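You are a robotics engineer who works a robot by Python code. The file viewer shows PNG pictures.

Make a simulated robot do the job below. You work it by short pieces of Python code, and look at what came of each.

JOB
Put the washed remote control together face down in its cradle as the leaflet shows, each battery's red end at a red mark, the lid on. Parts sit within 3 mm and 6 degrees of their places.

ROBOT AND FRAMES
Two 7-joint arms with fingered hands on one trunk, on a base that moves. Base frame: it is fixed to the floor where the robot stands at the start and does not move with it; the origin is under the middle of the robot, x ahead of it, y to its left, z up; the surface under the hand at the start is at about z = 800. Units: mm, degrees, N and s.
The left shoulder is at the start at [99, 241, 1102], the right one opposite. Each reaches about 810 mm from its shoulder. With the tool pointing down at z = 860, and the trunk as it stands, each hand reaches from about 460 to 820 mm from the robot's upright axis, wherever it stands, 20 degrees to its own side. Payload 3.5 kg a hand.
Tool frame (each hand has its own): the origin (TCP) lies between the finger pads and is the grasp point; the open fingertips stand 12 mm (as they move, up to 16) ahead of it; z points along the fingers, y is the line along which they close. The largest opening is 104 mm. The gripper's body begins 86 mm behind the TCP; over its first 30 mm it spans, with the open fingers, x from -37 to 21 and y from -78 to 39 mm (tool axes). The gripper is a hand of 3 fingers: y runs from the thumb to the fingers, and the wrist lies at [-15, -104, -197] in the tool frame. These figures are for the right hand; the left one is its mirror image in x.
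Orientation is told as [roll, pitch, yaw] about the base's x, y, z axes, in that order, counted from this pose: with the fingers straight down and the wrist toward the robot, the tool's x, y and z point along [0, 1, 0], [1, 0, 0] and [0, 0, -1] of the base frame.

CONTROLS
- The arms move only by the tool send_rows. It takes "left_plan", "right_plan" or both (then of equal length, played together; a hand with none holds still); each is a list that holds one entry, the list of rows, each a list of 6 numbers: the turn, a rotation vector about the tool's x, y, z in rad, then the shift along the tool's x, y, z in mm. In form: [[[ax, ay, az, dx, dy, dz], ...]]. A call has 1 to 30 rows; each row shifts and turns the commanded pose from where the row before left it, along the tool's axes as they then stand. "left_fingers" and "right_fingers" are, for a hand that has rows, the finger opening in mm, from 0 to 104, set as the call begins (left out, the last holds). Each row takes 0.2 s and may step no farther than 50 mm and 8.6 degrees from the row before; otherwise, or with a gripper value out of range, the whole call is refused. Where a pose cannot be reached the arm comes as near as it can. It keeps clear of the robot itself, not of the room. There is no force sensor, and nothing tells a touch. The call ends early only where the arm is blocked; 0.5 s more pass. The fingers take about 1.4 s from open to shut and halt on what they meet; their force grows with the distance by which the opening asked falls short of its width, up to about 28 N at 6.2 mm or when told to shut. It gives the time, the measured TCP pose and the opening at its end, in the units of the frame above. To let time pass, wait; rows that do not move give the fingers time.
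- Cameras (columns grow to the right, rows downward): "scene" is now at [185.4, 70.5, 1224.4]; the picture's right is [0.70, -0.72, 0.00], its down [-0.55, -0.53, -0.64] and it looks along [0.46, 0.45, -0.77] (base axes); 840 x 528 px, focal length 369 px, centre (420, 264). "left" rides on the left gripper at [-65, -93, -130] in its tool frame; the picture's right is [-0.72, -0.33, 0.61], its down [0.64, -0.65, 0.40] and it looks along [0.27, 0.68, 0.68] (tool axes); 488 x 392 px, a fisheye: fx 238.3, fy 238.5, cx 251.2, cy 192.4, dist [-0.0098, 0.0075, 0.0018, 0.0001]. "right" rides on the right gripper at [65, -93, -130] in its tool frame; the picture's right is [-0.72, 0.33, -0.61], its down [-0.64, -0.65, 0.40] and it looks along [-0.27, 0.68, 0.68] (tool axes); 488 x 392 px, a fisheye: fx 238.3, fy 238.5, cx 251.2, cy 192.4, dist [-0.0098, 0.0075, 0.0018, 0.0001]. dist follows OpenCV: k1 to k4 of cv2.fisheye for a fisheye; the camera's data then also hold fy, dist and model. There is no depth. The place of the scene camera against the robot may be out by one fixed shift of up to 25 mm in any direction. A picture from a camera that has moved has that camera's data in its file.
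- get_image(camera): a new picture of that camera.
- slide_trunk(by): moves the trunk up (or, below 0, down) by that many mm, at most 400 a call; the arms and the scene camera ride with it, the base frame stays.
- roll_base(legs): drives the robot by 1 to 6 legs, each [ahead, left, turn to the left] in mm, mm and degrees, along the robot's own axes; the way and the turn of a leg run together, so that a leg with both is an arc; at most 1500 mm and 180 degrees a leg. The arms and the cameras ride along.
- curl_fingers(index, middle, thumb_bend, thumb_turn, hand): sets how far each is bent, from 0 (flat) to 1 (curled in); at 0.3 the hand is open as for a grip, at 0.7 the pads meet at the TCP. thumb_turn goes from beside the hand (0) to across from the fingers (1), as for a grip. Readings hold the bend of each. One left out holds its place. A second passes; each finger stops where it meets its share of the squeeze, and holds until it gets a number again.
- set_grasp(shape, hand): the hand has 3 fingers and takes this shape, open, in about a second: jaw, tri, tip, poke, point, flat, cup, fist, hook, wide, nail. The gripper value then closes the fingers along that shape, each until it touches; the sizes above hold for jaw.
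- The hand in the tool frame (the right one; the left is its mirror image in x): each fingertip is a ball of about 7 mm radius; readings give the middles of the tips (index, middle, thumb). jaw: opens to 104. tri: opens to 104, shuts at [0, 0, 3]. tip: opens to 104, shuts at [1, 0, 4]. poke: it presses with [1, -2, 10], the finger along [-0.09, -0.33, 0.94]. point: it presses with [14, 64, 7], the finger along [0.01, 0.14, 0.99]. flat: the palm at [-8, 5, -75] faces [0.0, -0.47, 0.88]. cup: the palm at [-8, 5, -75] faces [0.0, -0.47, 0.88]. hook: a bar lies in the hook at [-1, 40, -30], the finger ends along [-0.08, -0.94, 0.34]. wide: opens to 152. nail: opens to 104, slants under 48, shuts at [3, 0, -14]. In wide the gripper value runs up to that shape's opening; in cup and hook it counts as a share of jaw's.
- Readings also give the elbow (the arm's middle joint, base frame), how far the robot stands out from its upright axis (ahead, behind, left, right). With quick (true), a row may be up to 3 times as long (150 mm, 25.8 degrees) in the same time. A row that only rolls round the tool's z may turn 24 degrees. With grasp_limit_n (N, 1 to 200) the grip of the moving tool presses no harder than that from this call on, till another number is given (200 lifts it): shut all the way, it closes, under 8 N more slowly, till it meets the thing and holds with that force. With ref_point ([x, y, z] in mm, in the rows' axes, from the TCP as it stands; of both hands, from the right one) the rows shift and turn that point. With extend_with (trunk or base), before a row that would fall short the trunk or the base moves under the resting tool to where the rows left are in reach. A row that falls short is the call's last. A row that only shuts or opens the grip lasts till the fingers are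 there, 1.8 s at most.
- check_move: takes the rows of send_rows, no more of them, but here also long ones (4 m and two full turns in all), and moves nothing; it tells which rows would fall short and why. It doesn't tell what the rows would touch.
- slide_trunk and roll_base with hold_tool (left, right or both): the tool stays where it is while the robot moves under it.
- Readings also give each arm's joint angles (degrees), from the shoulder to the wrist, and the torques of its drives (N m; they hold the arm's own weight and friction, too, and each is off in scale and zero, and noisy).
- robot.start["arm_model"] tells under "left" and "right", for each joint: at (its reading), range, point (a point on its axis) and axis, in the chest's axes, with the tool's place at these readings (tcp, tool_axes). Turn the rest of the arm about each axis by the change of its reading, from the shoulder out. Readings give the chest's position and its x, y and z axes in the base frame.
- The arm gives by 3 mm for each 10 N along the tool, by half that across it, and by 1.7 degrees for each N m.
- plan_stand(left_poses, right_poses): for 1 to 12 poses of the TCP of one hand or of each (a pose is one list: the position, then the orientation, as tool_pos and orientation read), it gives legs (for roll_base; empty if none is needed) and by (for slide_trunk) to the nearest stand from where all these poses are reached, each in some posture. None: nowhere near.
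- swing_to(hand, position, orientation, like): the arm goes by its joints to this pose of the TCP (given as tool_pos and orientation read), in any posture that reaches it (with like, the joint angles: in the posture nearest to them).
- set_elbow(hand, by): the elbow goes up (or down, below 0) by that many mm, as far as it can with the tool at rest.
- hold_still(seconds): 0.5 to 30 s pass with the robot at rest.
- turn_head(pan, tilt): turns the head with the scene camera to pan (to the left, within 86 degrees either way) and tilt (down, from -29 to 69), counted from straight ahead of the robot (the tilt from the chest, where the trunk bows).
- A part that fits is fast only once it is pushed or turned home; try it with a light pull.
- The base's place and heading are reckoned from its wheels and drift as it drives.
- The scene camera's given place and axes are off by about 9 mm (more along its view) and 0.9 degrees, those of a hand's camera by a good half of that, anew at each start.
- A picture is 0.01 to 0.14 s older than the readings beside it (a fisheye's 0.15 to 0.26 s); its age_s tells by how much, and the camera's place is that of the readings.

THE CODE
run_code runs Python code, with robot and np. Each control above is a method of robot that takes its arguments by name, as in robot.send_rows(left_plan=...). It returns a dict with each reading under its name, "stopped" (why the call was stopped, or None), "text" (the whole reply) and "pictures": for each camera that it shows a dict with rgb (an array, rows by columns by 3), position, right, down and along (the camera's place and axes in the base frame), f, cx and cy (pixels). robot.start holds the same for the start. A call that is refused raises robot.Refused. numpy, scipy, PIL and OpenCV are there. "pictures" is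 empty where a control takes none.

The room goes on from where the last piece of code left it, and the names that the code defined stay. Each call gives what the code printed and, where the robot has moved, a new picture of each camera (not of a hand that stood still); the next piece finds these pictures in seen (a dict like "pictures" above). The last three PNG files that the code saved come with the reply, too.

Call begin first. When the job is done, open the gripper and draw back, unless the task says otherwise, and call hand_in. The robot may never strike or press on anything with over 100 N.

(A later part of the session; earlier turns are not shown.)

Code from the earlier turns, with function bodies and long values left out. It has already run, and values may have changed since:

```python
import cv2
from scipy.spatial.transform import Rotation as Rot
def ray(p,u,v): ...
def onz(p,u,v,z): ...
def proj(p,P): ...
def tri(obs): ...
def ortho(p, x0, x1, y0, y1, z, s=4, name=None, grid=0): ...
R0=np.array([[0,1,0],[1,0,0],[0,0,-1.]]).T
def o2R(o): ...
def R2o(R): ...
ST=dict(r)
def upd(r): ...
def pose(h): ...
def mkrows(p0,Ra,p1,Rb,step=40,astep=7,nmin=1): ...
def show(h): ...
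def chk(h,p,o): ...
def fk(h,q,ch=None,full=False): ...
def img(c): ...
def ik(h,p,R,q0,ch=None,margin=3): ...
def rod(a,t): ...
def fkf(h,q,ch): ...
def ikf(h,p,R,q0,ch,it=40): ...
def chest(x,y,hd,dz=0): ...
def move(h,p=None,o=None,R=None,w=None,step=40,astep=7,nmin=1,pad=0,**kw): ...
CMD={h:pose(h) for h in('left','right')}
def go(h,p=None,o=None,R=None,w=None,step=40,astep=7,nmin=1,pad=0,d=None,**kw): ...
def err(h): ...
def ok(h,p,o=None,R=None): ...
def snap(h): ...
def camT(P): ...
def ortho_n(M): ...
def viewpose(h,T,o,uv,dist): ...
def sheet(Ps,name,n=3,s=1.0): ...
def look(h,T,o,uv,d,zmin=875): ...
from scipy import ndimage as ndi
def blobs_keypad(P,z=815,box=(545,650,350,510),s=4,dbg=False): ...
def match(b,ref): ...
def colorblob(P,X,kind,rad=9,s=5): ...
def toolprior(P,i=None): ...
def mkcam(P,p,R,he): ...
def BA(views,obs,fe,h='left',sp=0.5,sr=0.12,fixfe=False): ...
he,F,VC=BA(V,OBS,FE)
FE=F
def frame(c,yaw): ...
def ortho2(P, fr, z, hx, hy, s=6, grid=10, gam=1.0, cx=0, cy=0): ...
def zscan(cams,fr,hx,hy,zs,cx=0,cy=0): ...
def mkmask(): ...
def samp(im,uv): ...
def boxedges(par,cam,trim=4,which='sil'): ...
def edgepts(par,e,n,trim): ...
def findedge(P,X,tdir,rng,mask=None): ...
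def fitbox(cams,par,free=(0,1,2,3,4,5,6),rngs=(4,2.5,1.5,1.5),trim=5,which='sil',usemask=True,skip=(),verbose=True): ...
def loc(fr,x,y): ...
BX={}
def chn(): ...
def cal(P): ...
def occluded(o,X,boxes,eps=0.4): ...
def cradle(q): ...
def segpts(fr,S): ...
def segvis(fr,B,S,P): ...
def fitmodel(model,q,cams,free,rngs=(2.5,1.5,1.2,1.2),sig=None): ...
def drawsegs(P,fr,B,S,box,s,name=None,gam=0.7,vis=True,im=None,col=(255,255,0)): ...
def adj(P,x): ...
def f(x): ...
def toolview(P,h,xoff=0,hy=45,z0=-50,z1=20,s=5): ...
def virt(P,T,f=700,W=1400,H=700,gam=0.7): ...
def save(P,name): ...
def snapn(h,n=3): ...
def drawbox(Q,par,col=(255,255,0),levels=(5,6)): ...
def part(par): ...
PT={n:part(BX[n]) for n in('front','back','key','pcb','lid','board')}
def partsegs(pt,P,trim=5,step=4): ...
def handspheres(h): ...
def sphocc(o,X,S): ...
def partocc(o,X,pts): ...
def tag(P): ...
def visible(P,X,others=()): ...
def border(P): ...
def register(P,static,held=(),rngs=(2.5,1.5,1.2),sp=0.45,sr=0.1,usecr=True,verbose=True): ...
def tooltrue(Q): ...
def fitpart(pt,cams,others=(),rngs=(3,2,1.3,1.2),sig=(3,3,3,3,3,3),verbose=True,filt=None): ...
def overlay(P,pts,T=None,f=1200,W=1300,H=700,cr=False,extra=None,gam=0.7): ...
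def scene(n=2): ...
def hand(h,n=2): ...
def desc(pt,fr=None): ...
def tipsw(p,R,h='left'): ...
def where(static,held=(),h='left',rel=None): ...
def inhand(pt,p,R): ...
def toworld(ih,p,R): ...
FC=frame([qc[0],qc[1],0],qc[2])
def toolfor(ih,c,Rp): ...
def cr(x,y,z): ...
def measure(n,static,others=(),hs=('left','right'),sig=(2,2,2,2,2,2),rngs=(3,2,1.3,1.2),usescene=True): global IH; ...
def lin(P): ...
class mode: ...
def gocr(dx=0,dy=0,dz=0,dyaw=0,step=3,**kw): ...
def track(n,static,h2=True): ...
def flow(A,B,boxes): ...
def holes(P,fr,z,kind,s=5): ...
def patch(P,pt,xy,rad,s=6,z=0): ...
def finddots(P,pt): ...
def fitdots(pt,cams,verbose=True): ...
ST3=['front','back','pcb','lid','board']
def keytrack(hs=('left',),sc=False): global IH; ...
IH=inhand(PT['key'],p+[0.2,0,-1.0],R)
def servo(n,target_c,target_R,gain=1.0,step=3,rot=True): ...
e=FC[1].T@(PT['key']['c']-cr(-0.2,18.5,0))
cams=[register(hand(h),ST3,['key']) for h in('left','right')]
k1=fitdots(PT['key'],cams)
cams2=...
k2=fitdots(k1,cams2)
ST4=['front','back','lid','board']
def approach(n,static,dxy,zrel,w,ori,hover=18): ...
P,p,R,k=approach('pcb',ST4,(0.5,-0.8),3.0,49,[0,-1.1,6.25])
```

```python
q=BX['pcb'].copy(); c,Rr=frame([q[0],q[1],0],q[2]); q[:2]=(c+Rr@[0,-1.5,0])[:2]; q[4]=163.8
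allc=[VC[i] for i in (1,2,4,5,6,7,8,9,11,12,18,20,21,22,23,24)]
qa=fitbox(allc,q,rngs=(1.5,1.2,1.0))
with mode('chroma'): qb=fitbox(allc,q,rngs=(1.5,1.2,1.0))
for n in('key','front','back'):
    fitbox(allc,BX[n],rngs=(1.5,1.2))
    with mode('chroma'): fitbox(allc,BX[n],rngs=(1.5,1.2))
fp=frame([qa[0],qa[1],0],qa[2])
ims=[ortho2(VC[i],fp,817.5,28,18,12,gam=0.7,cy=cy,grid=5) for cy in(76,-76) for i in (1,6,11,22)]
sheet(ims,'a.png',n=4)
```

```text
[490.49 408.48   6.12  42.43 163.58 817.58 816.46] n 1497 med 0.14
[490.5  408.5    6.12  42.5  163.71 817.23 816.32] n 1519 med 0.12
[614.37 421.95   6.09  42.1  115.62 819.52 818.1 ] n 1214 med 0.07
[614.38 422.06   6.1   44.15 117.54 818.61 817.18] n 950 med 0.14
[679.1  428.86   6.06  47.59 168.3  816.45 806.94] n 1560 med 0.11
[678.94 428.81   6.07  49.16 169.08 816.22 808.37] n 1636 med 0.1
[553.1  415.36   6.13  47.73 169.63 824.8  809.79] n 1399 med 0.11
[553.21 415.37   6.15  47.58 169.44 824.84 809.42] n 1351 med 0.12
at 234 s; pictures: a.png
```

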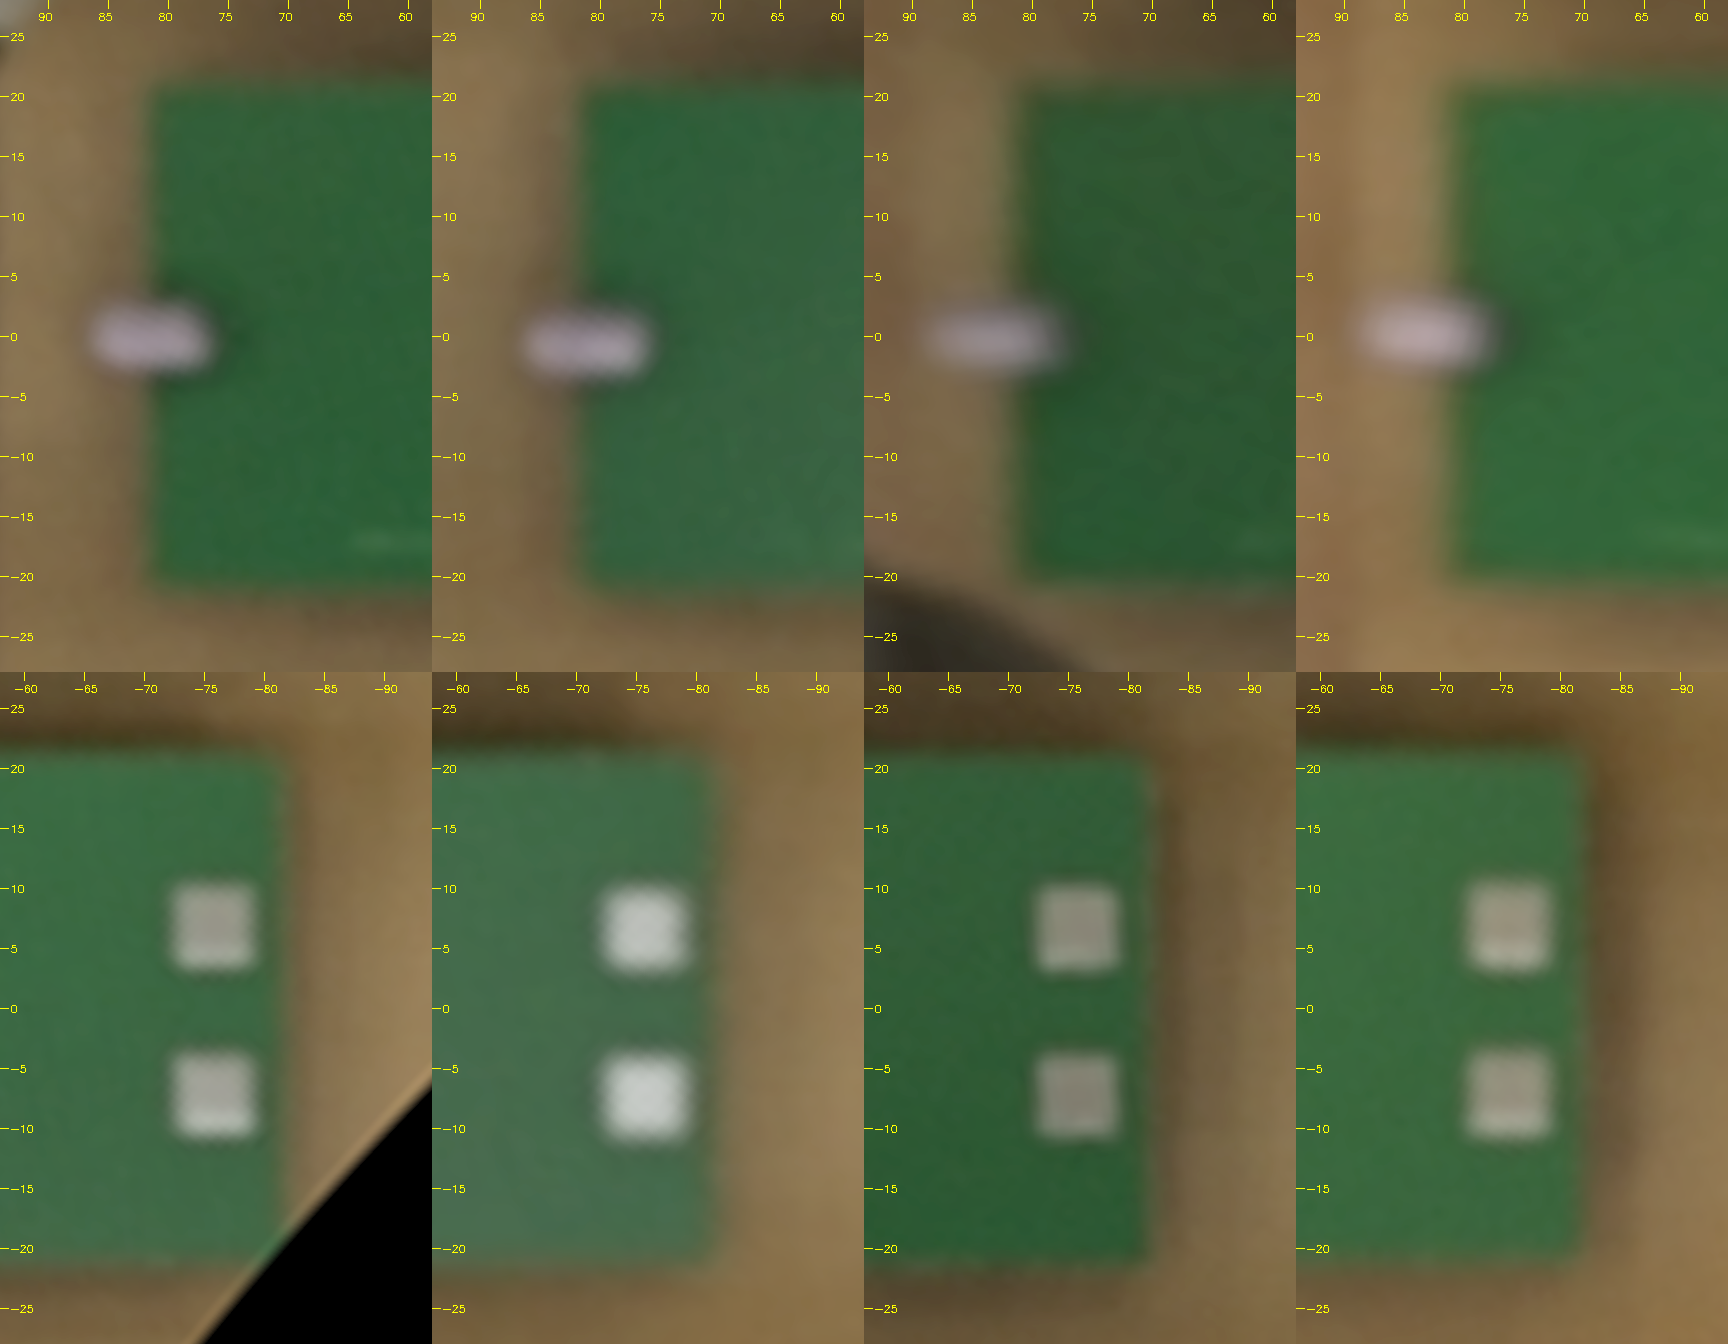

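```python
PT['pcb']=part((qa+qb)/2); PT['pcb']['H']=1.0
go('left',d=[0.05,-0.7,-0.6]); go('left',w=0,grasp_limit_n=4); print(ST['left_width'],ST['left_fingertips'])
def pcbfilt(Xl,P): return ~((np.abs(Xl[:,1])>80)&(Xl[:,1]>0)&(np.abs(Xl[:,0])<7))
def ptrack(n,static,hs=('left',),sc=False,md='chroma',sig=(2,2,2,2,2,2),rngs=(2.5,1.5,1.2),filt=None,others=()):
    global IH
    PT[n]=toworld(IH,*CMD['left'])
    cams=[register(hand(h),static,[n],verbose=False) for h in hs]; p,R=tooltrue(cams[0])
    if sc: cams.append(register(scene(),static,[n],rngs=(4,2,1.2),sp=2,sr=0.3,verbose=False))
    with mode(md): PT[n]=fitpart(toworld(IH,p,R),cams,sig=sig,rngs=rngs,filt=filt,others=[PT[m] for m in others])
    IH=inhand(PT[n],p,R)
    print('t',ST['time'],'off',p-CMD['left'][0],n,desc(PT[n],FC),'ih',IH['c'],Rot.from_matrix(R0@IH['R']).as_euler('xyz',degrees=True),'w',ST['left_width'])
    return cams
IH=inhand(PT['pcb'],p+[0.05,-0.7,-0.6],R)
cams=ptrack('pcb',ST4,('left','right'),filt=pcbfilt)
go('left',d=[0,0,4],step=2); cams=ptrack('pcb',ST4,('left','right'),filt=pcbfilt)
upd(robot.hold_still(seconds=3)); cams=ptrack('pcb',ST4,('left','right'),filt=pcbfilt)
sheet([overlay(P,[PT['pcb']],f=f,W=900,H=700,gam=0.7) for P,f in zip(cams,(750,1900))],'a.png',n=2)
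```

```text
39.7 [[-5.8, 24.9, 4.4], [11.3, 26.4, 2.9], [-0.5, -28.7, 3.1]]
fit [-1.02  0.5  -0.32  0.13 -0.09  0.3 ] n [61, 70] med 0.09
t 236.7 off [-0.   -0.13  0.25] pcb (array([137.83, 107.68, 817.04]), array([ 0.03, -0.  , -6.6 ])) ih [ 0.85 -1.34  3.02] [0.1  0.97 0.55] w 39.5
fit [ 0.4   0.09 -0.45 -2.68 -0.25  0.07] n [61, 69] med 0.11
t 238.4 off [-0.04  0.16 -0.36] pcb (array([138.28, 108.01, 819.99]), array([-2.65, -0.36, -6.5 ])) ih [ 0.94 -0.95  3.48] [-2.58  0.73  0.63] w 39.6
fit [-0.14 -0.    0.26 -0.07  0.02 -0.06] n [61, 70] med 0.07
t 242.4 off [-0.02  0.13 -0.61] pcb (array([138.14, 108.  , 819.99]), array([-2.75, -0.34, -6.57])) ih [ 0.95 -1.09  3.22] [-2.65  0.74  0.57] w 39.6
at 242 s; pictures: scene, left, a.png
```

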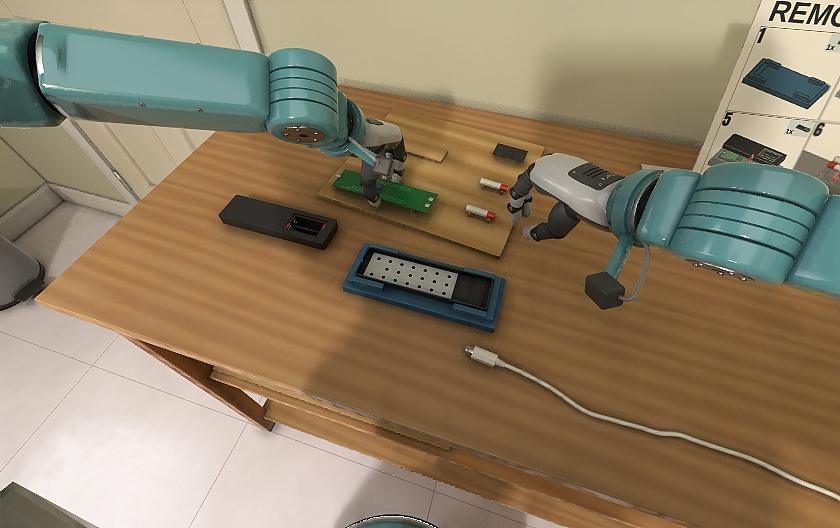

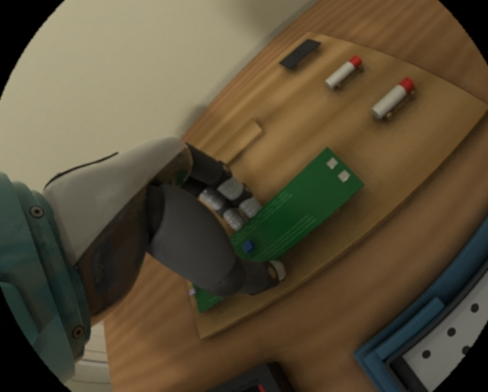

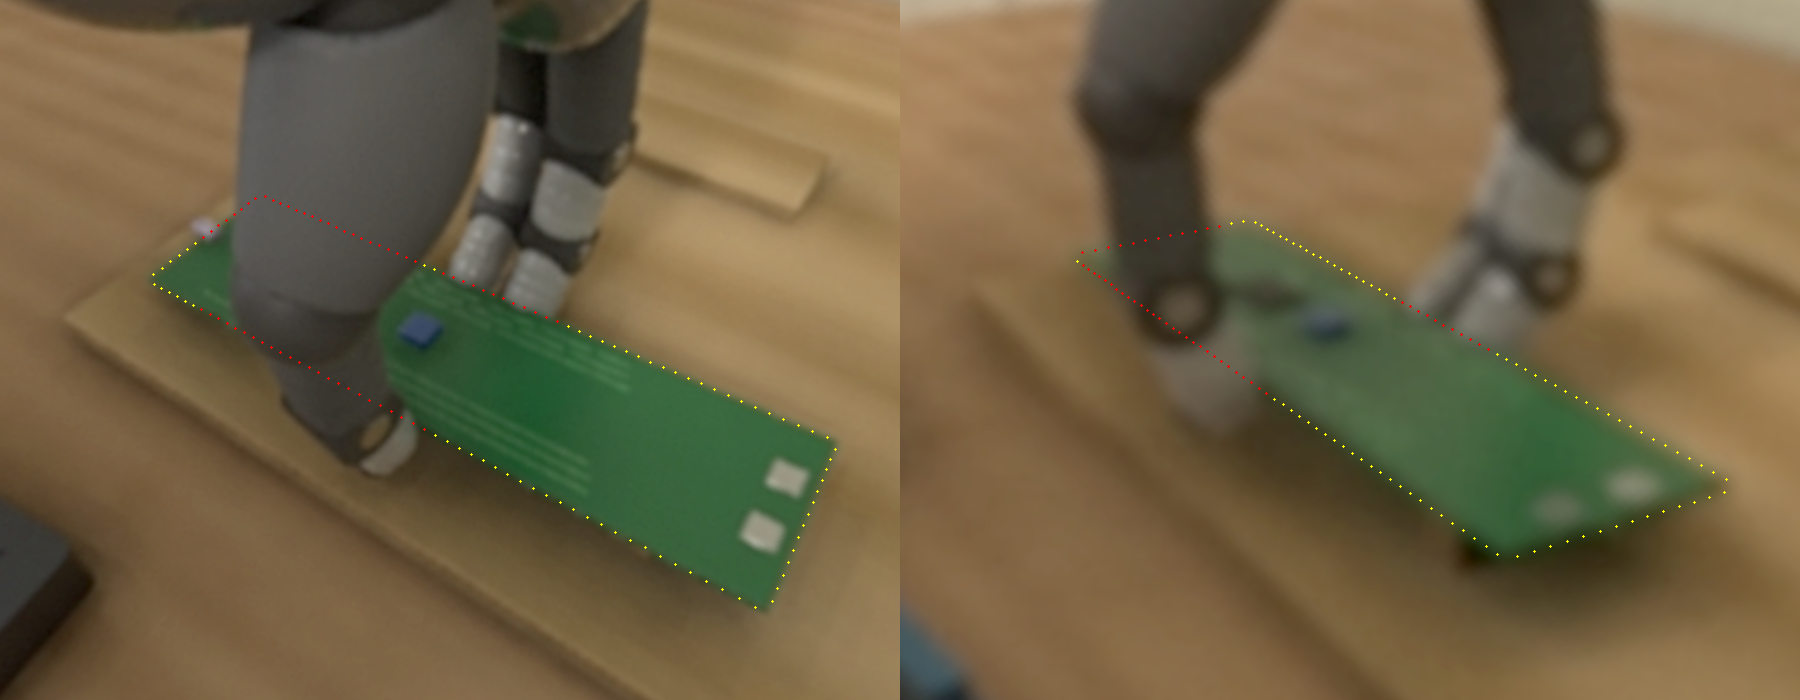

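```python
go('left',d=[0,0,3],step=2); cams=ptrack('pcb',ST4,('left','right'),filt=pcbfilt,rngs=(4,2.5,1.5,1.2))
go('left',d=[0,0,3],step=2); cams=ptrack('pcb',ST4,('left','right'),filt=pcbfilt,rngs=(4,2.5,1.5,1.2))
print(ST['left_fingertips'])
sheet([overlay(P,[PT['pcb']],f=f,W=900,H=700,gam=0.7) for P,f in zip(cams,(750,1900))],'a.png',n=2)
```

```text
fit [ 0.07  0.03 -0.2  -0.03 -0.15 -0.02] n [61, 69] med 0.11
t 244.1 off [ 0.08  0.07 -0.59] pcb (array([138.31, 107.93, 822.82]), array([-2.72, -0.49, -6.59])) ih [ 0.97 -1.02  3.42] [-2.68  0.6   0.56] w 39.6
fit [-0.13  0.03  0.29 -0.14  0.12 -0.11] n [61, 70] med 0.08
t 245.8 off [ 0.    0.05 -0.2 ] pcb (array([138.1 , 108.  , 826.49]), array([-2.86, -0.39, -6.68])) ih [ 1.01 -1.14  3.13] [-2.82  0.71  0.44] w 39.6
[[-5.8, 24.9, 4.4], [10.7, 25.9, 3.7], [-0.5, -28.7, 3.1]]
at 246 s; pictures: scene, left, a.png
```

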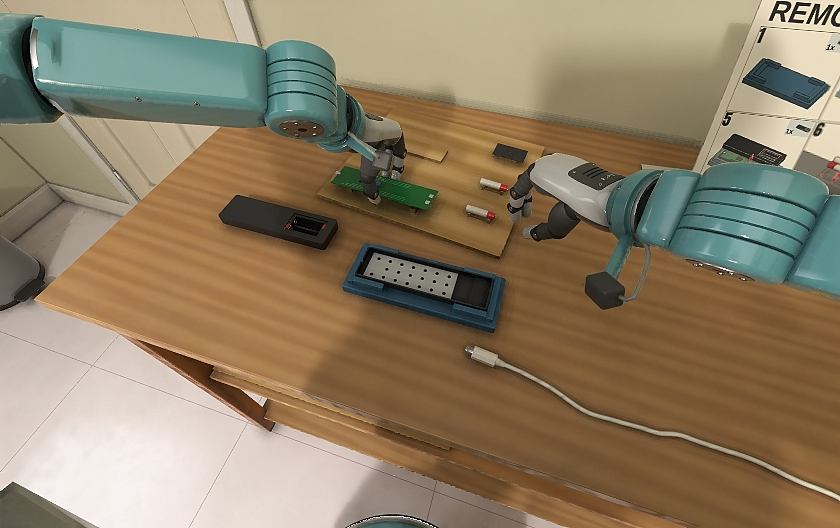

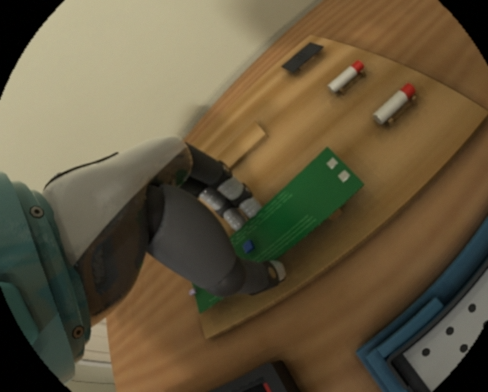

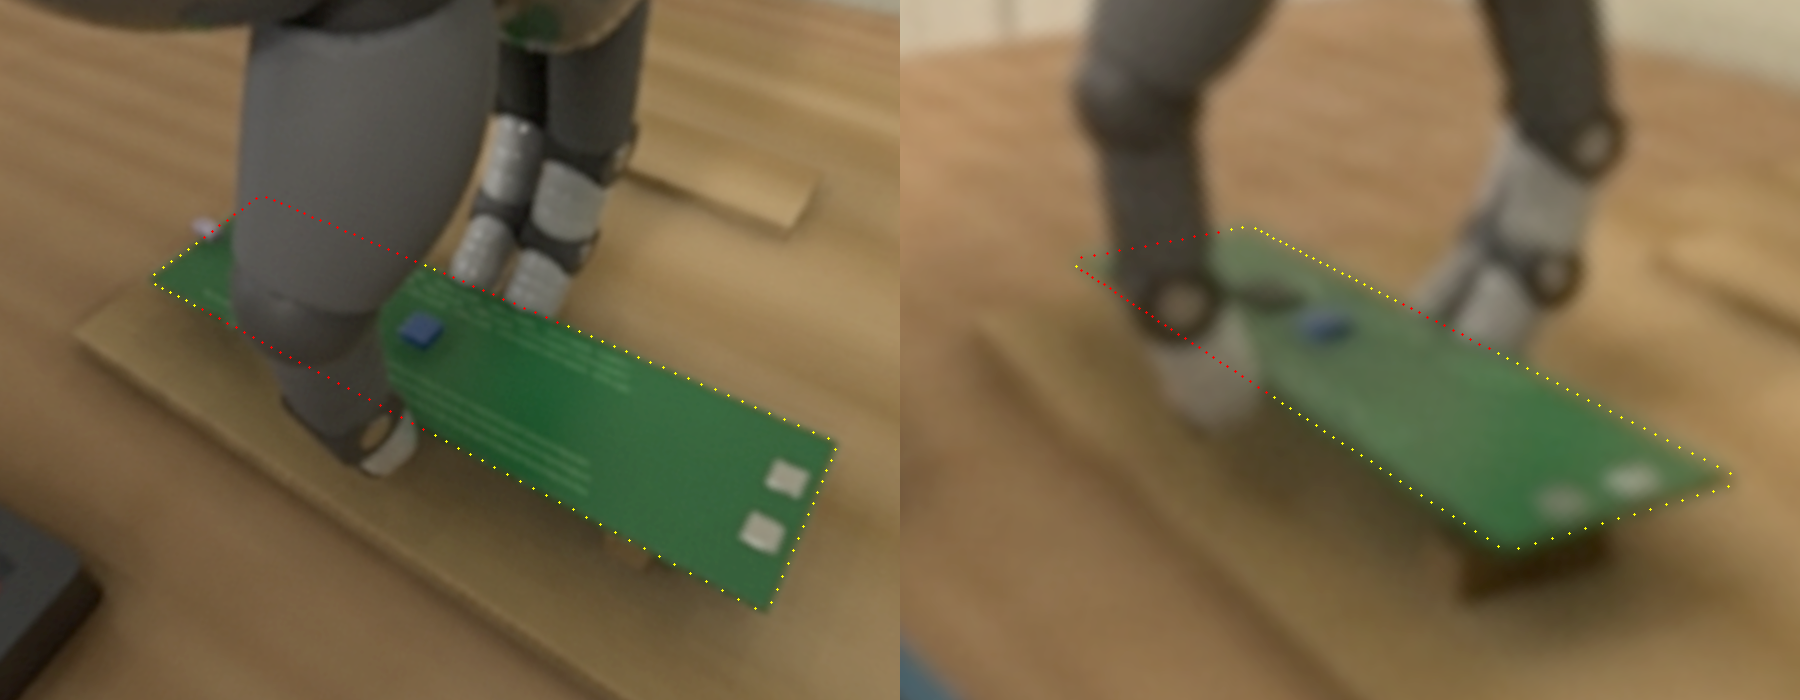

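```python
go('left',d=[0,0,45],step=10)
go('right',[495,168,878],step=15)
TIL=7.0
Rt=FC[1]@Rot.from_euler('x',TIL,degrees=True).as_matrix()
yc=-81.5+81.85*np.cos(np.radians(TIL))
tp,tR=toolfor(IH,cr(0,yc,875),Rt)
if ok('left',tp,R=tR):
    go('left',tp,R=tR,step=15,astep=2.5); go('left',d=[0,0,-28],step=8); show('left')
    cams=ptrack('pcb',ST4,('left','right'),filt=pcbfilt,rngs=(3,2,1.5,1.2))
    sheet([overlay(P,[PT['pcb']],f=f,W=900,H=700,gam=0.6,T=cr(0,-20,835)) for P,f in zip(cams,(750,1200))],'a.png',n=2)
```

```text
left t 251.8 pos [380.0, 272.2, 851.6] ori [10.0, -0.5, 12.3] w 39.6 q [103.4, 28.7, -102.6, 129.3, 48.5, -98.9, 102.2]
fit [-0.52 -0.31  0.95 -0.99  0.72 -0.39] n [61, 79] med 0.15
t 252.8 off [0.43 0.58 0.37] pcb (array([  0.02,  -0.21, 848.28]), array([ 6.14,  0.98, -0.43])) ih [ 0.74 -1.65  2.16] [-3.82  1.41  0.01] w 39.6
at 253 s; pictures: scene, right, left, a.png
```

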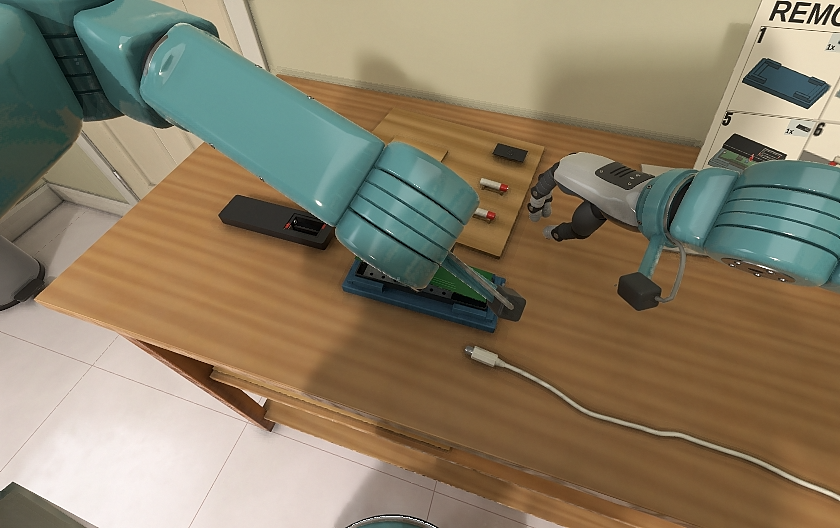

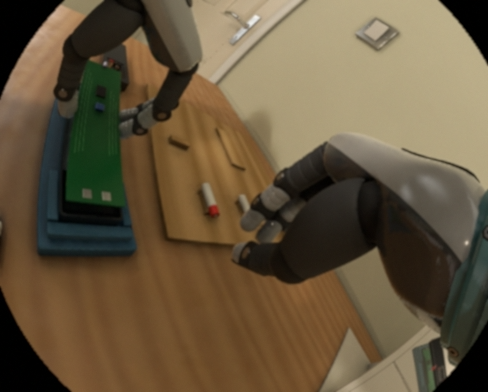

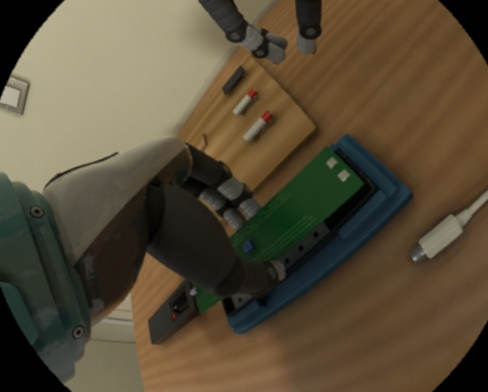

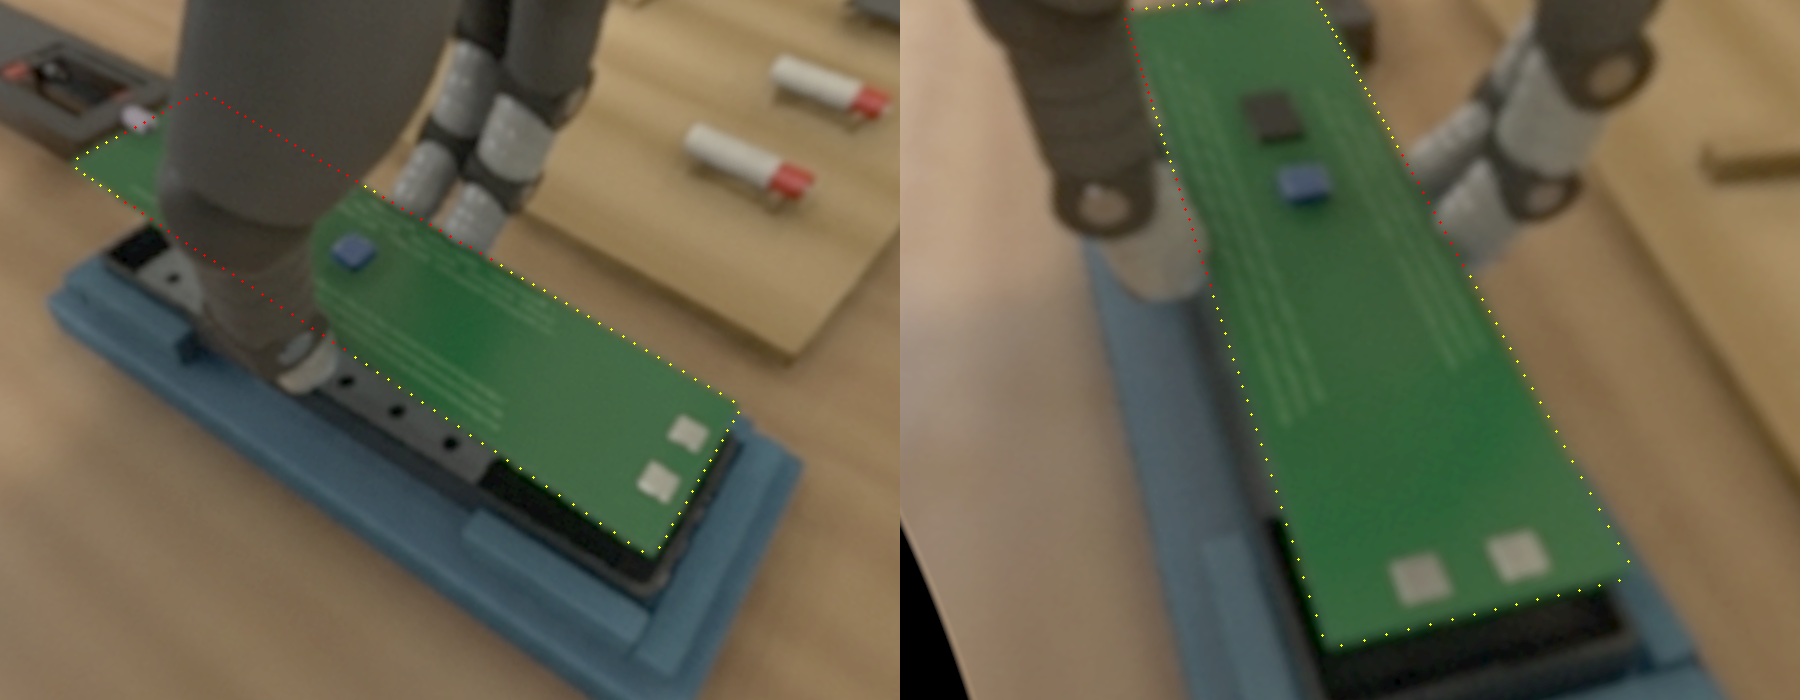

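```python
def rimpts(z=826.75,cx=-0.15,cy=0.5):
    out=[]
    for hx,hy in((22,83),(24,85)):
        for s in(1,-1):
            out+=[cr(cx+s*hx,cy+y,z) for y in np.arange(-hy,hy+.1,2)]+[cr(cx+x,cy+s*hy,z) for x in np.arange(-hx,hx+.1,2)]
    return np.array(out)
def endview(cams,n,y=-70,z=826,fs=(1800,2400)):
    sheet([overlay(P,[PT[n]],f=f,W=900,H=650,gam=0.55,T=cr(0,y,z),extra=rimpts()) for P,f in zip(cams,fs)]+[virt(P,cr(0,y,z),f,900,650,0.55)['rgb'] for P,f in zip(cams,fs)],'a.png',n=2)
servo('pcb',cr(-0.1,yc,841),Rt); cams=ptrack('pcb',ST4,('left','right'),filt=pcbfilt)
servo('pcb',cr(-0.1,yc,838.3),Rt,gain=0.7); cams=ptrack('pcb',ST4,('left','right'),filt=pcbfilt)
endview(cams,'pcb')
```

```text
fit [ 0.14  0.06 -0.08  0.1  -0.82  0.04] n [55, 76] med 0.22
t 254.7 off [ 0.4   0.03 -0.69] pcb (array([ -0.11,  -0.74, 839.86]), array([ 6.88, -0.87,  0.04])) ih [ 0.79 -1.52  2.25] [-3.72  0.6   0.11] w 39.6
fit [ 0.02 -0.18  0.31 -0.34  1.02 -0.82] n [54, 77] med 0.2
t 256.3 off [ 0.48  0.03 -0.42] pcb (array([ -0.  ,  -0.63, 838.87]), array([ 6.82,  0.84, -0.68])) ih [ 0.64 -1.49  1.92] [-4.08  1.56 -0.78] w 39.6
at 256 s; pictures: scene, left, a.png
```

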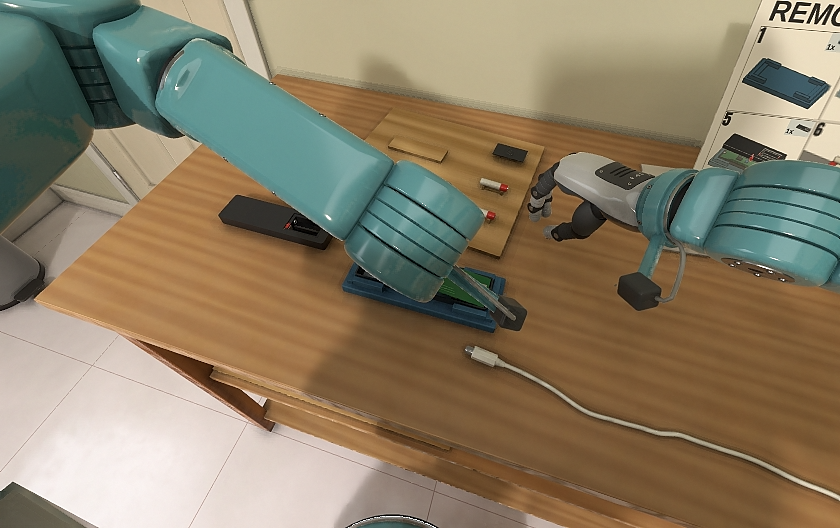

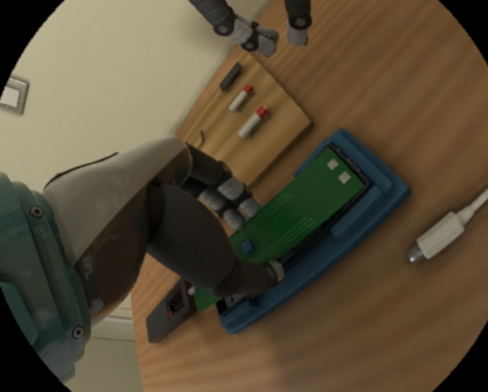

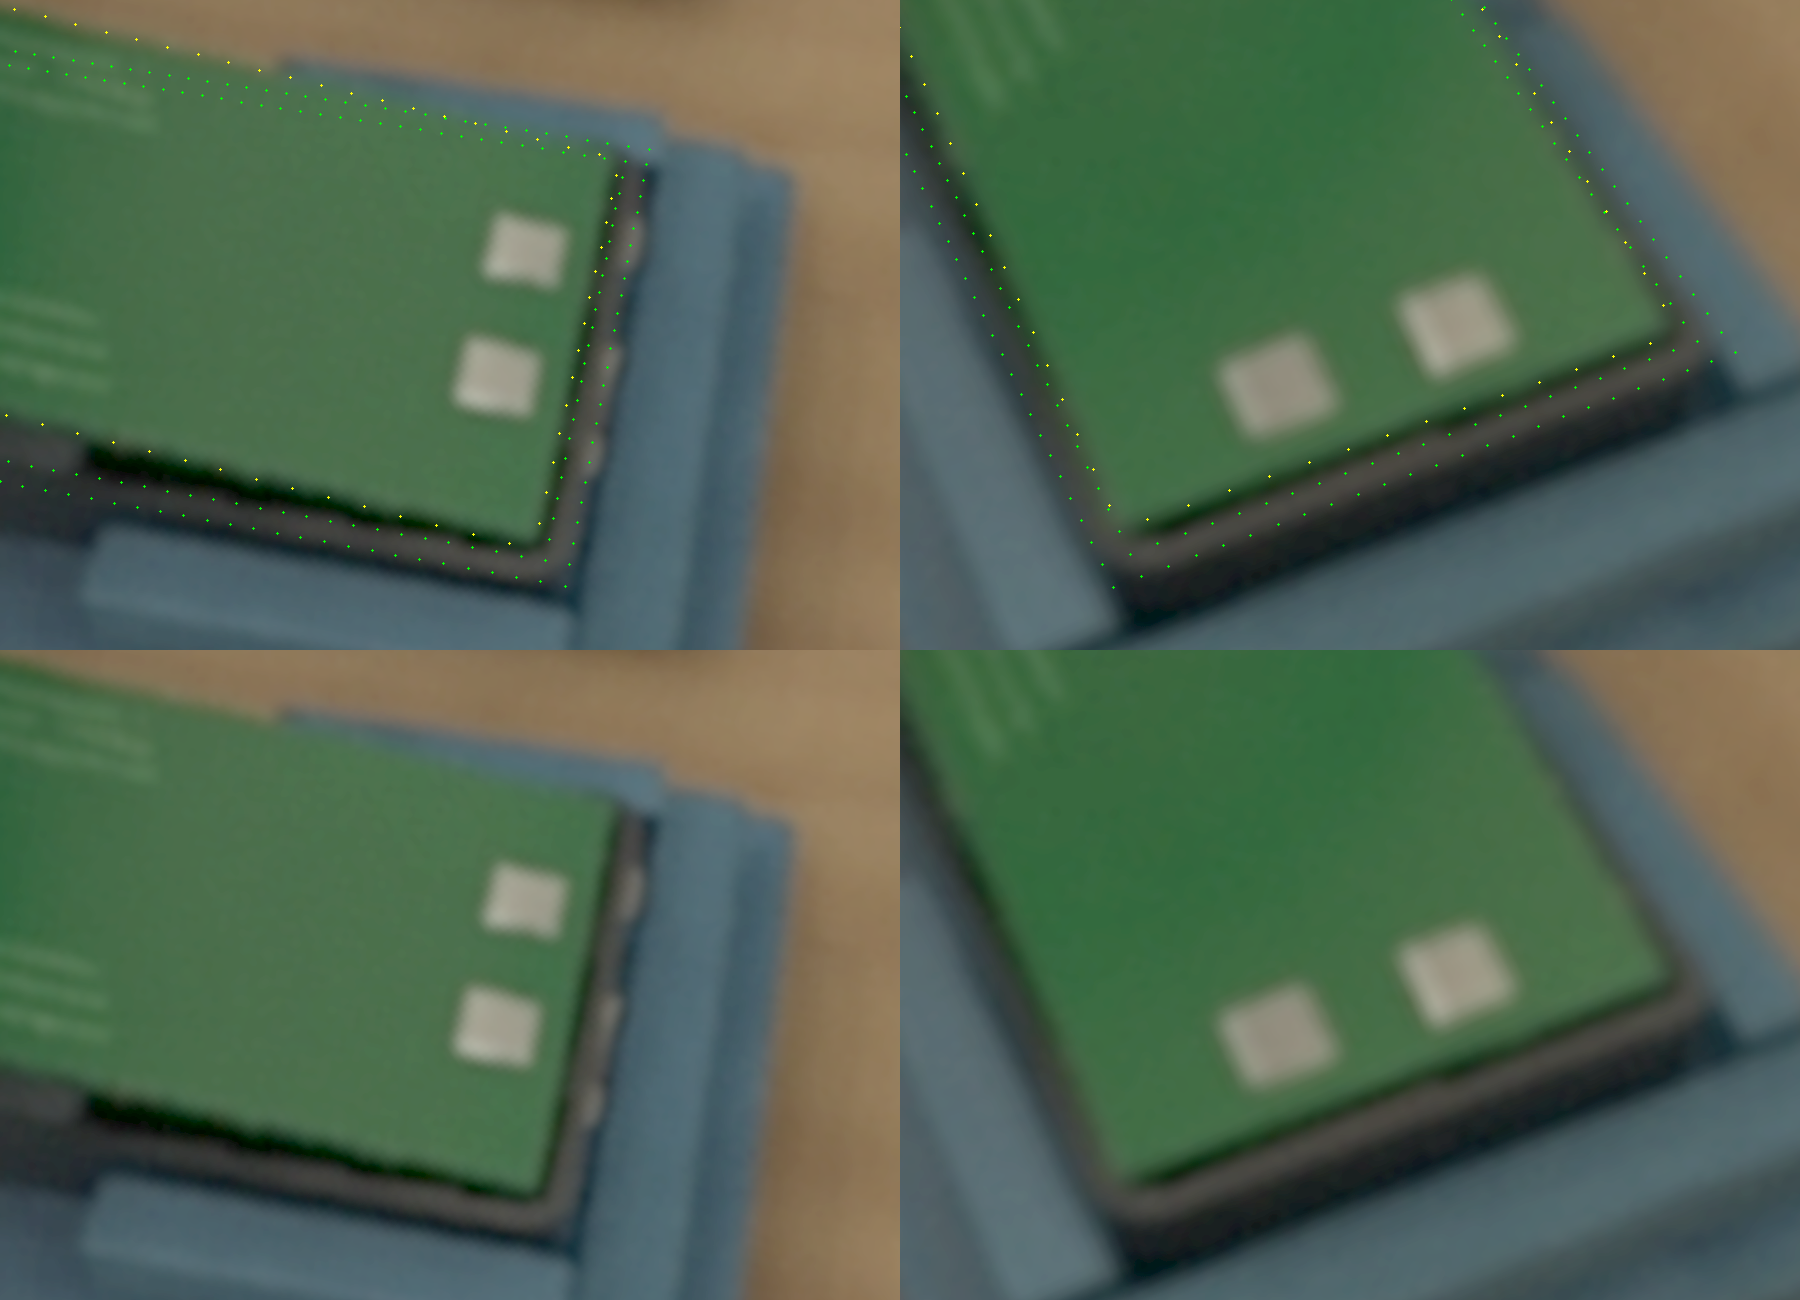

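```python
p0=part((qa+qb)/2); p0['c'][2]=817.5
PF={n:p0['R'].T@(FE[n]-p0['c']) for n in('pad1','pad2','blue')}; print(PF)
def blobin(P,pt,X,kind,rad=6.5):
    xy=np.array(X[:2],float)
    for it in range(3):
        a,Xg,Yg=patch(P,pt,xy,rad if kind!='pad' else 5.5,z=X[2]); R_,G_,B_=a[...,0],a[...,1],a[...,2]
        f={'pad':np.minimum(R_,B_),'blue':B_-(R_+G_)/2*0.9,'red':R_-(G_+B_)/2*1.3}[kind]; f=cv2.GaussianBlur(f,(0,0),1.5)
        lo,hi=np.percentile(f,30),np.percentile(f,95); lab,n=ndi.label(f>(lo+hi)/2); c=lab[lab.shape[0]//2,lab.shape[1]//2]
        if c==0: return None
        m=lab==c; xy=np.array([Xg[m].mean(),Yg[m].mean()])
    return proj(P,pt['R']@[*xy,X[2]]+pt['c'])
def pcbpts(cams):
    out={}
    for n,X in PF.items():
        ob=[(P,blobin(P,PT['pcb'],X,'blue' if n=='blue' else 'pad')) for P in cams]; ob=[(P,*u) for P,u in ob if u is not None]
        if len(ob)>1:
            Y,res=tri(ob); out[n]=FC[1].T@(Y-FC[0]); print(n,out[n],res)
    m=(out['pad1']+out['pad2'])/2
    if 'blue' in out:
        d=out['blue']-m; d0=PF['blue']-(PF['pad1']+PF['pad2'])/2
        print('pad mid',m,'yaw',np.degrees(np.arctan2(-d[0],d[1])-np.arctan2(-d0[0],d0[1])).round(2),'tilt',np.degrees(np.arctan2(d[2],d[1])-np.arctan2(d0[2],d0[1])).round(2))
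    return out
o=pcbpts(cams)
sheet([ortho2(P,FC,826.75,30,22,14,gam=0.5,cy=-70,grid=2) for P in cams],'a.png',n=2)
```

```text
{'pad1': array([  6.52, -75.7 ,   0.13]), 'pad2': array([ -7.41, -75.76,   0.03]), 'blue': array([-0.28,  8.23,  2.42])}
pad1 [  5.9  -75.64 830.  ] [array([0.8, 0.3]), array([ 0.6, -0.6])]
pad2 [ -8.04 -75.75 830.16] [array([0.6, 0.2]), array([ 0.5, -0.4])]
blue [ -0.4    7.31 842.23] [array([-0.3, -0.1]), array([-0.2,  0.2])]
pad mid [ -1.07 -75.69 830.08] yaw -0.35 tilt 6.73
at 256 s; pictures: a.png
```

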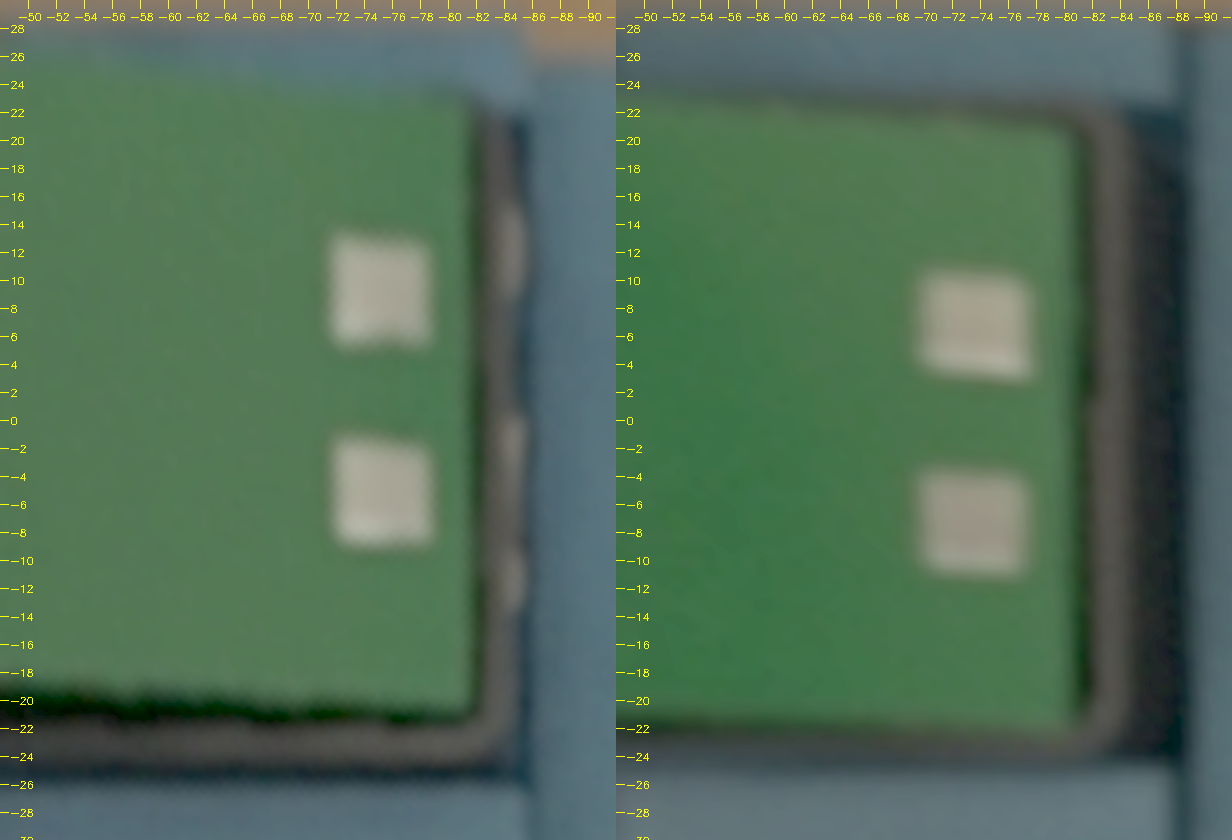

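```python
ref_img=cams[0]; bx=[(322,154,354,186),(238,236,262,258),(188,285,212,310)]
def pcbstep(**k):
    gocr(**k); PT['pcb']=toworld(IH,*CMD['left'])
    cams=[register(hand(h),ST4,['pcb'],verbose=False) for h in('left','right')]; p,R=tooltrue(cams[0]); PT['pcb']=toworld(IH,p,R)
    print('off',p-CMD['left'][0],'flow',flow(ref_img,cams[0],bx)); pcbpts(cams); return cams
cams=pcbstep(dx=0,dy=0,dz=-1.0,dyaw=0.35)
cams=pcbstep(dz=-2.0)
sheet([ortho2(P,FC,826.75,30,22,14,gam=0.5,cy=-70,grid=2) for P in cams],'a.png',n=2)
```

```text
off [ 0.4   0.12 -0.49] flow [(1.0, 1.8, 0.98), (-0.6, 0.2, 0.97), (-1.4, -1.0, 0.99)]
pad1 [  6.71 -74.84 826.86] [array([-0.2, -0.1]), array([-0.1,  0.1])]
pad2 [ -7.17 -74.58 826.27] [array([-0.2, -0.1]), array([-0.1,  0.1])]
blue [  0.14   8.62 840.04] [array([0.3, 0.1]), array([ 0.2, -0.2])]
pad mid [ -0.23 -74.71 826.57] yaw -0.14 tilt 7.59
off [ 0.43  0.1  -0.12] flow [(0.6, 1.0, 0.99), (0.2, 0.2, 0.97), (-0.6, 0.0, 0.99)]
pad1 [  6.71 -75.15 826.09] [array([0., 0.]), array([ 0., -0.])]
pad2 [ -7.24 -75.09 825.7 ] [array([-0.1, -0. ]), array([-0.1,  0.1])]
blue [ -0.51   7.66 839.21] [array([-0.2, -0.1]), array([-0.1,  0.1])]
pad mid [ -0.27 -75.12 825.89] yaw 0.28 tilt 7.54
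at 259 s; pictures: scene, a.png
```

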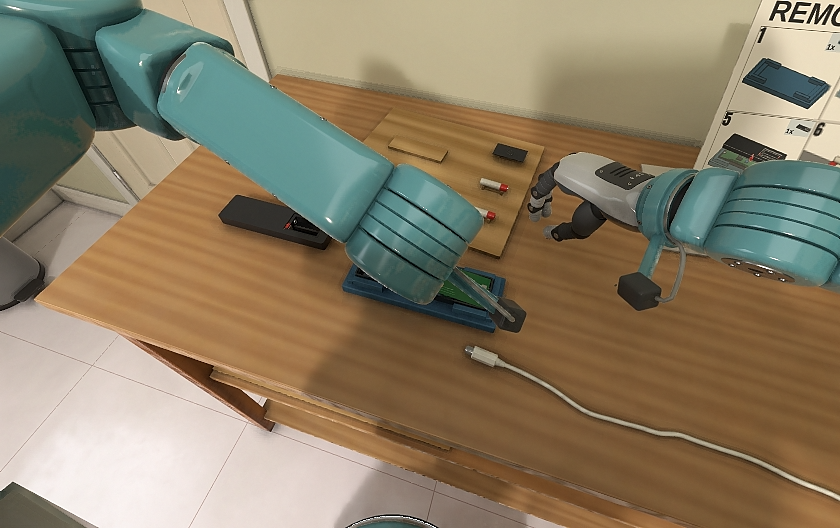

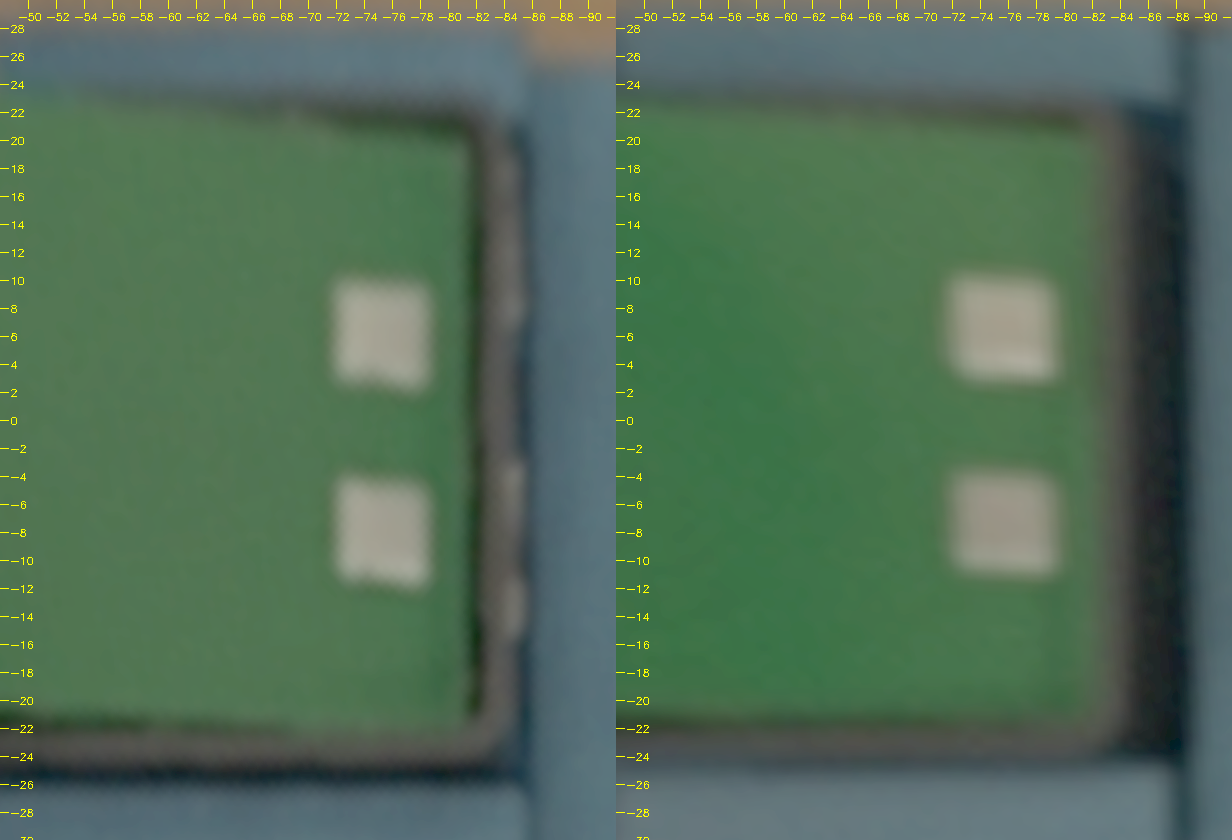

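```python
cams=pcbstep(dy=-0.6,dz=-1.3)
go('left',w=54); upd(robot.hold_still(seconds=0.5)); go('left',d=[0,0,20],step=5)
go('left',[350,385,890],[0,10,12],step=20,astep=4)
PT['pcb']=dict(PT['pcb'],c=cr(-0.2,0.3,823),R=FC[1].copy())
cams=[register(hand(h),ST4,['pcb']) for h in('left','right')]+[register(scene(),ST4,['pcb'],rngs=(4,2,1.2),sp=2,sr=0.3)]
o=pcbpts(cams)
sheet([ortho2(P,FC,824,35,100,7,gam=0.55) for P in cams],'a.png',n=1)
```

```text
off [0.34 0.64 0.09] flow [(0.6, 1.0, 0.98), (0.2, 0.2, 0.97), (-0.6, 0.0, 0.98)]
pad1 [  7.25 -75.06 824.5 ] [array([-0.1, -0. ]), array([-0.1,  0.1])]
pad2 [ -6.69 -75.01 824.02] [array([-0.4, -0.1]), array([-0.3,  0.2])]
blue [ -0.11   8.08 837.73] [array([-0.2, -0.1]), array([-0.2,  0.1])]
pad mid [  0.28 -75.03 824.26] yaw 0.38 tilt 7.61
reg left [ 0.24  0.33  1.26 -0.02  0.05 -0.13] n 345 med 0.26
reg right [ 1.97  0.6  -0.46 -0.07  0.52  0.05] n 342 med 0.2
reg scene [-1.4   0.21 -1.29 -0.25 -0.25  0.03] n 399 med 0.12
pad1 [  7.19 -75.2  823.11] [array([0., 0.]), array([-0.1,  0. ]), array([ 0. , -0.1])]
pad2 [ -6.78 -75.28 823.21] [array([-0.1, -0.1]), array([-0.3,  0.1]), array([ 0. , -0.1])]
blue [  0.14   8.75 825.44] [array([-0.1, -0. ]), array([-0.2,  0. ]), array([ 0. , -0.1])]
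pad mid [  0.21 -75.24 823.16] yaw 0.15 tilt -0.05
at 266 s; pictures: scene, left, a.png
```

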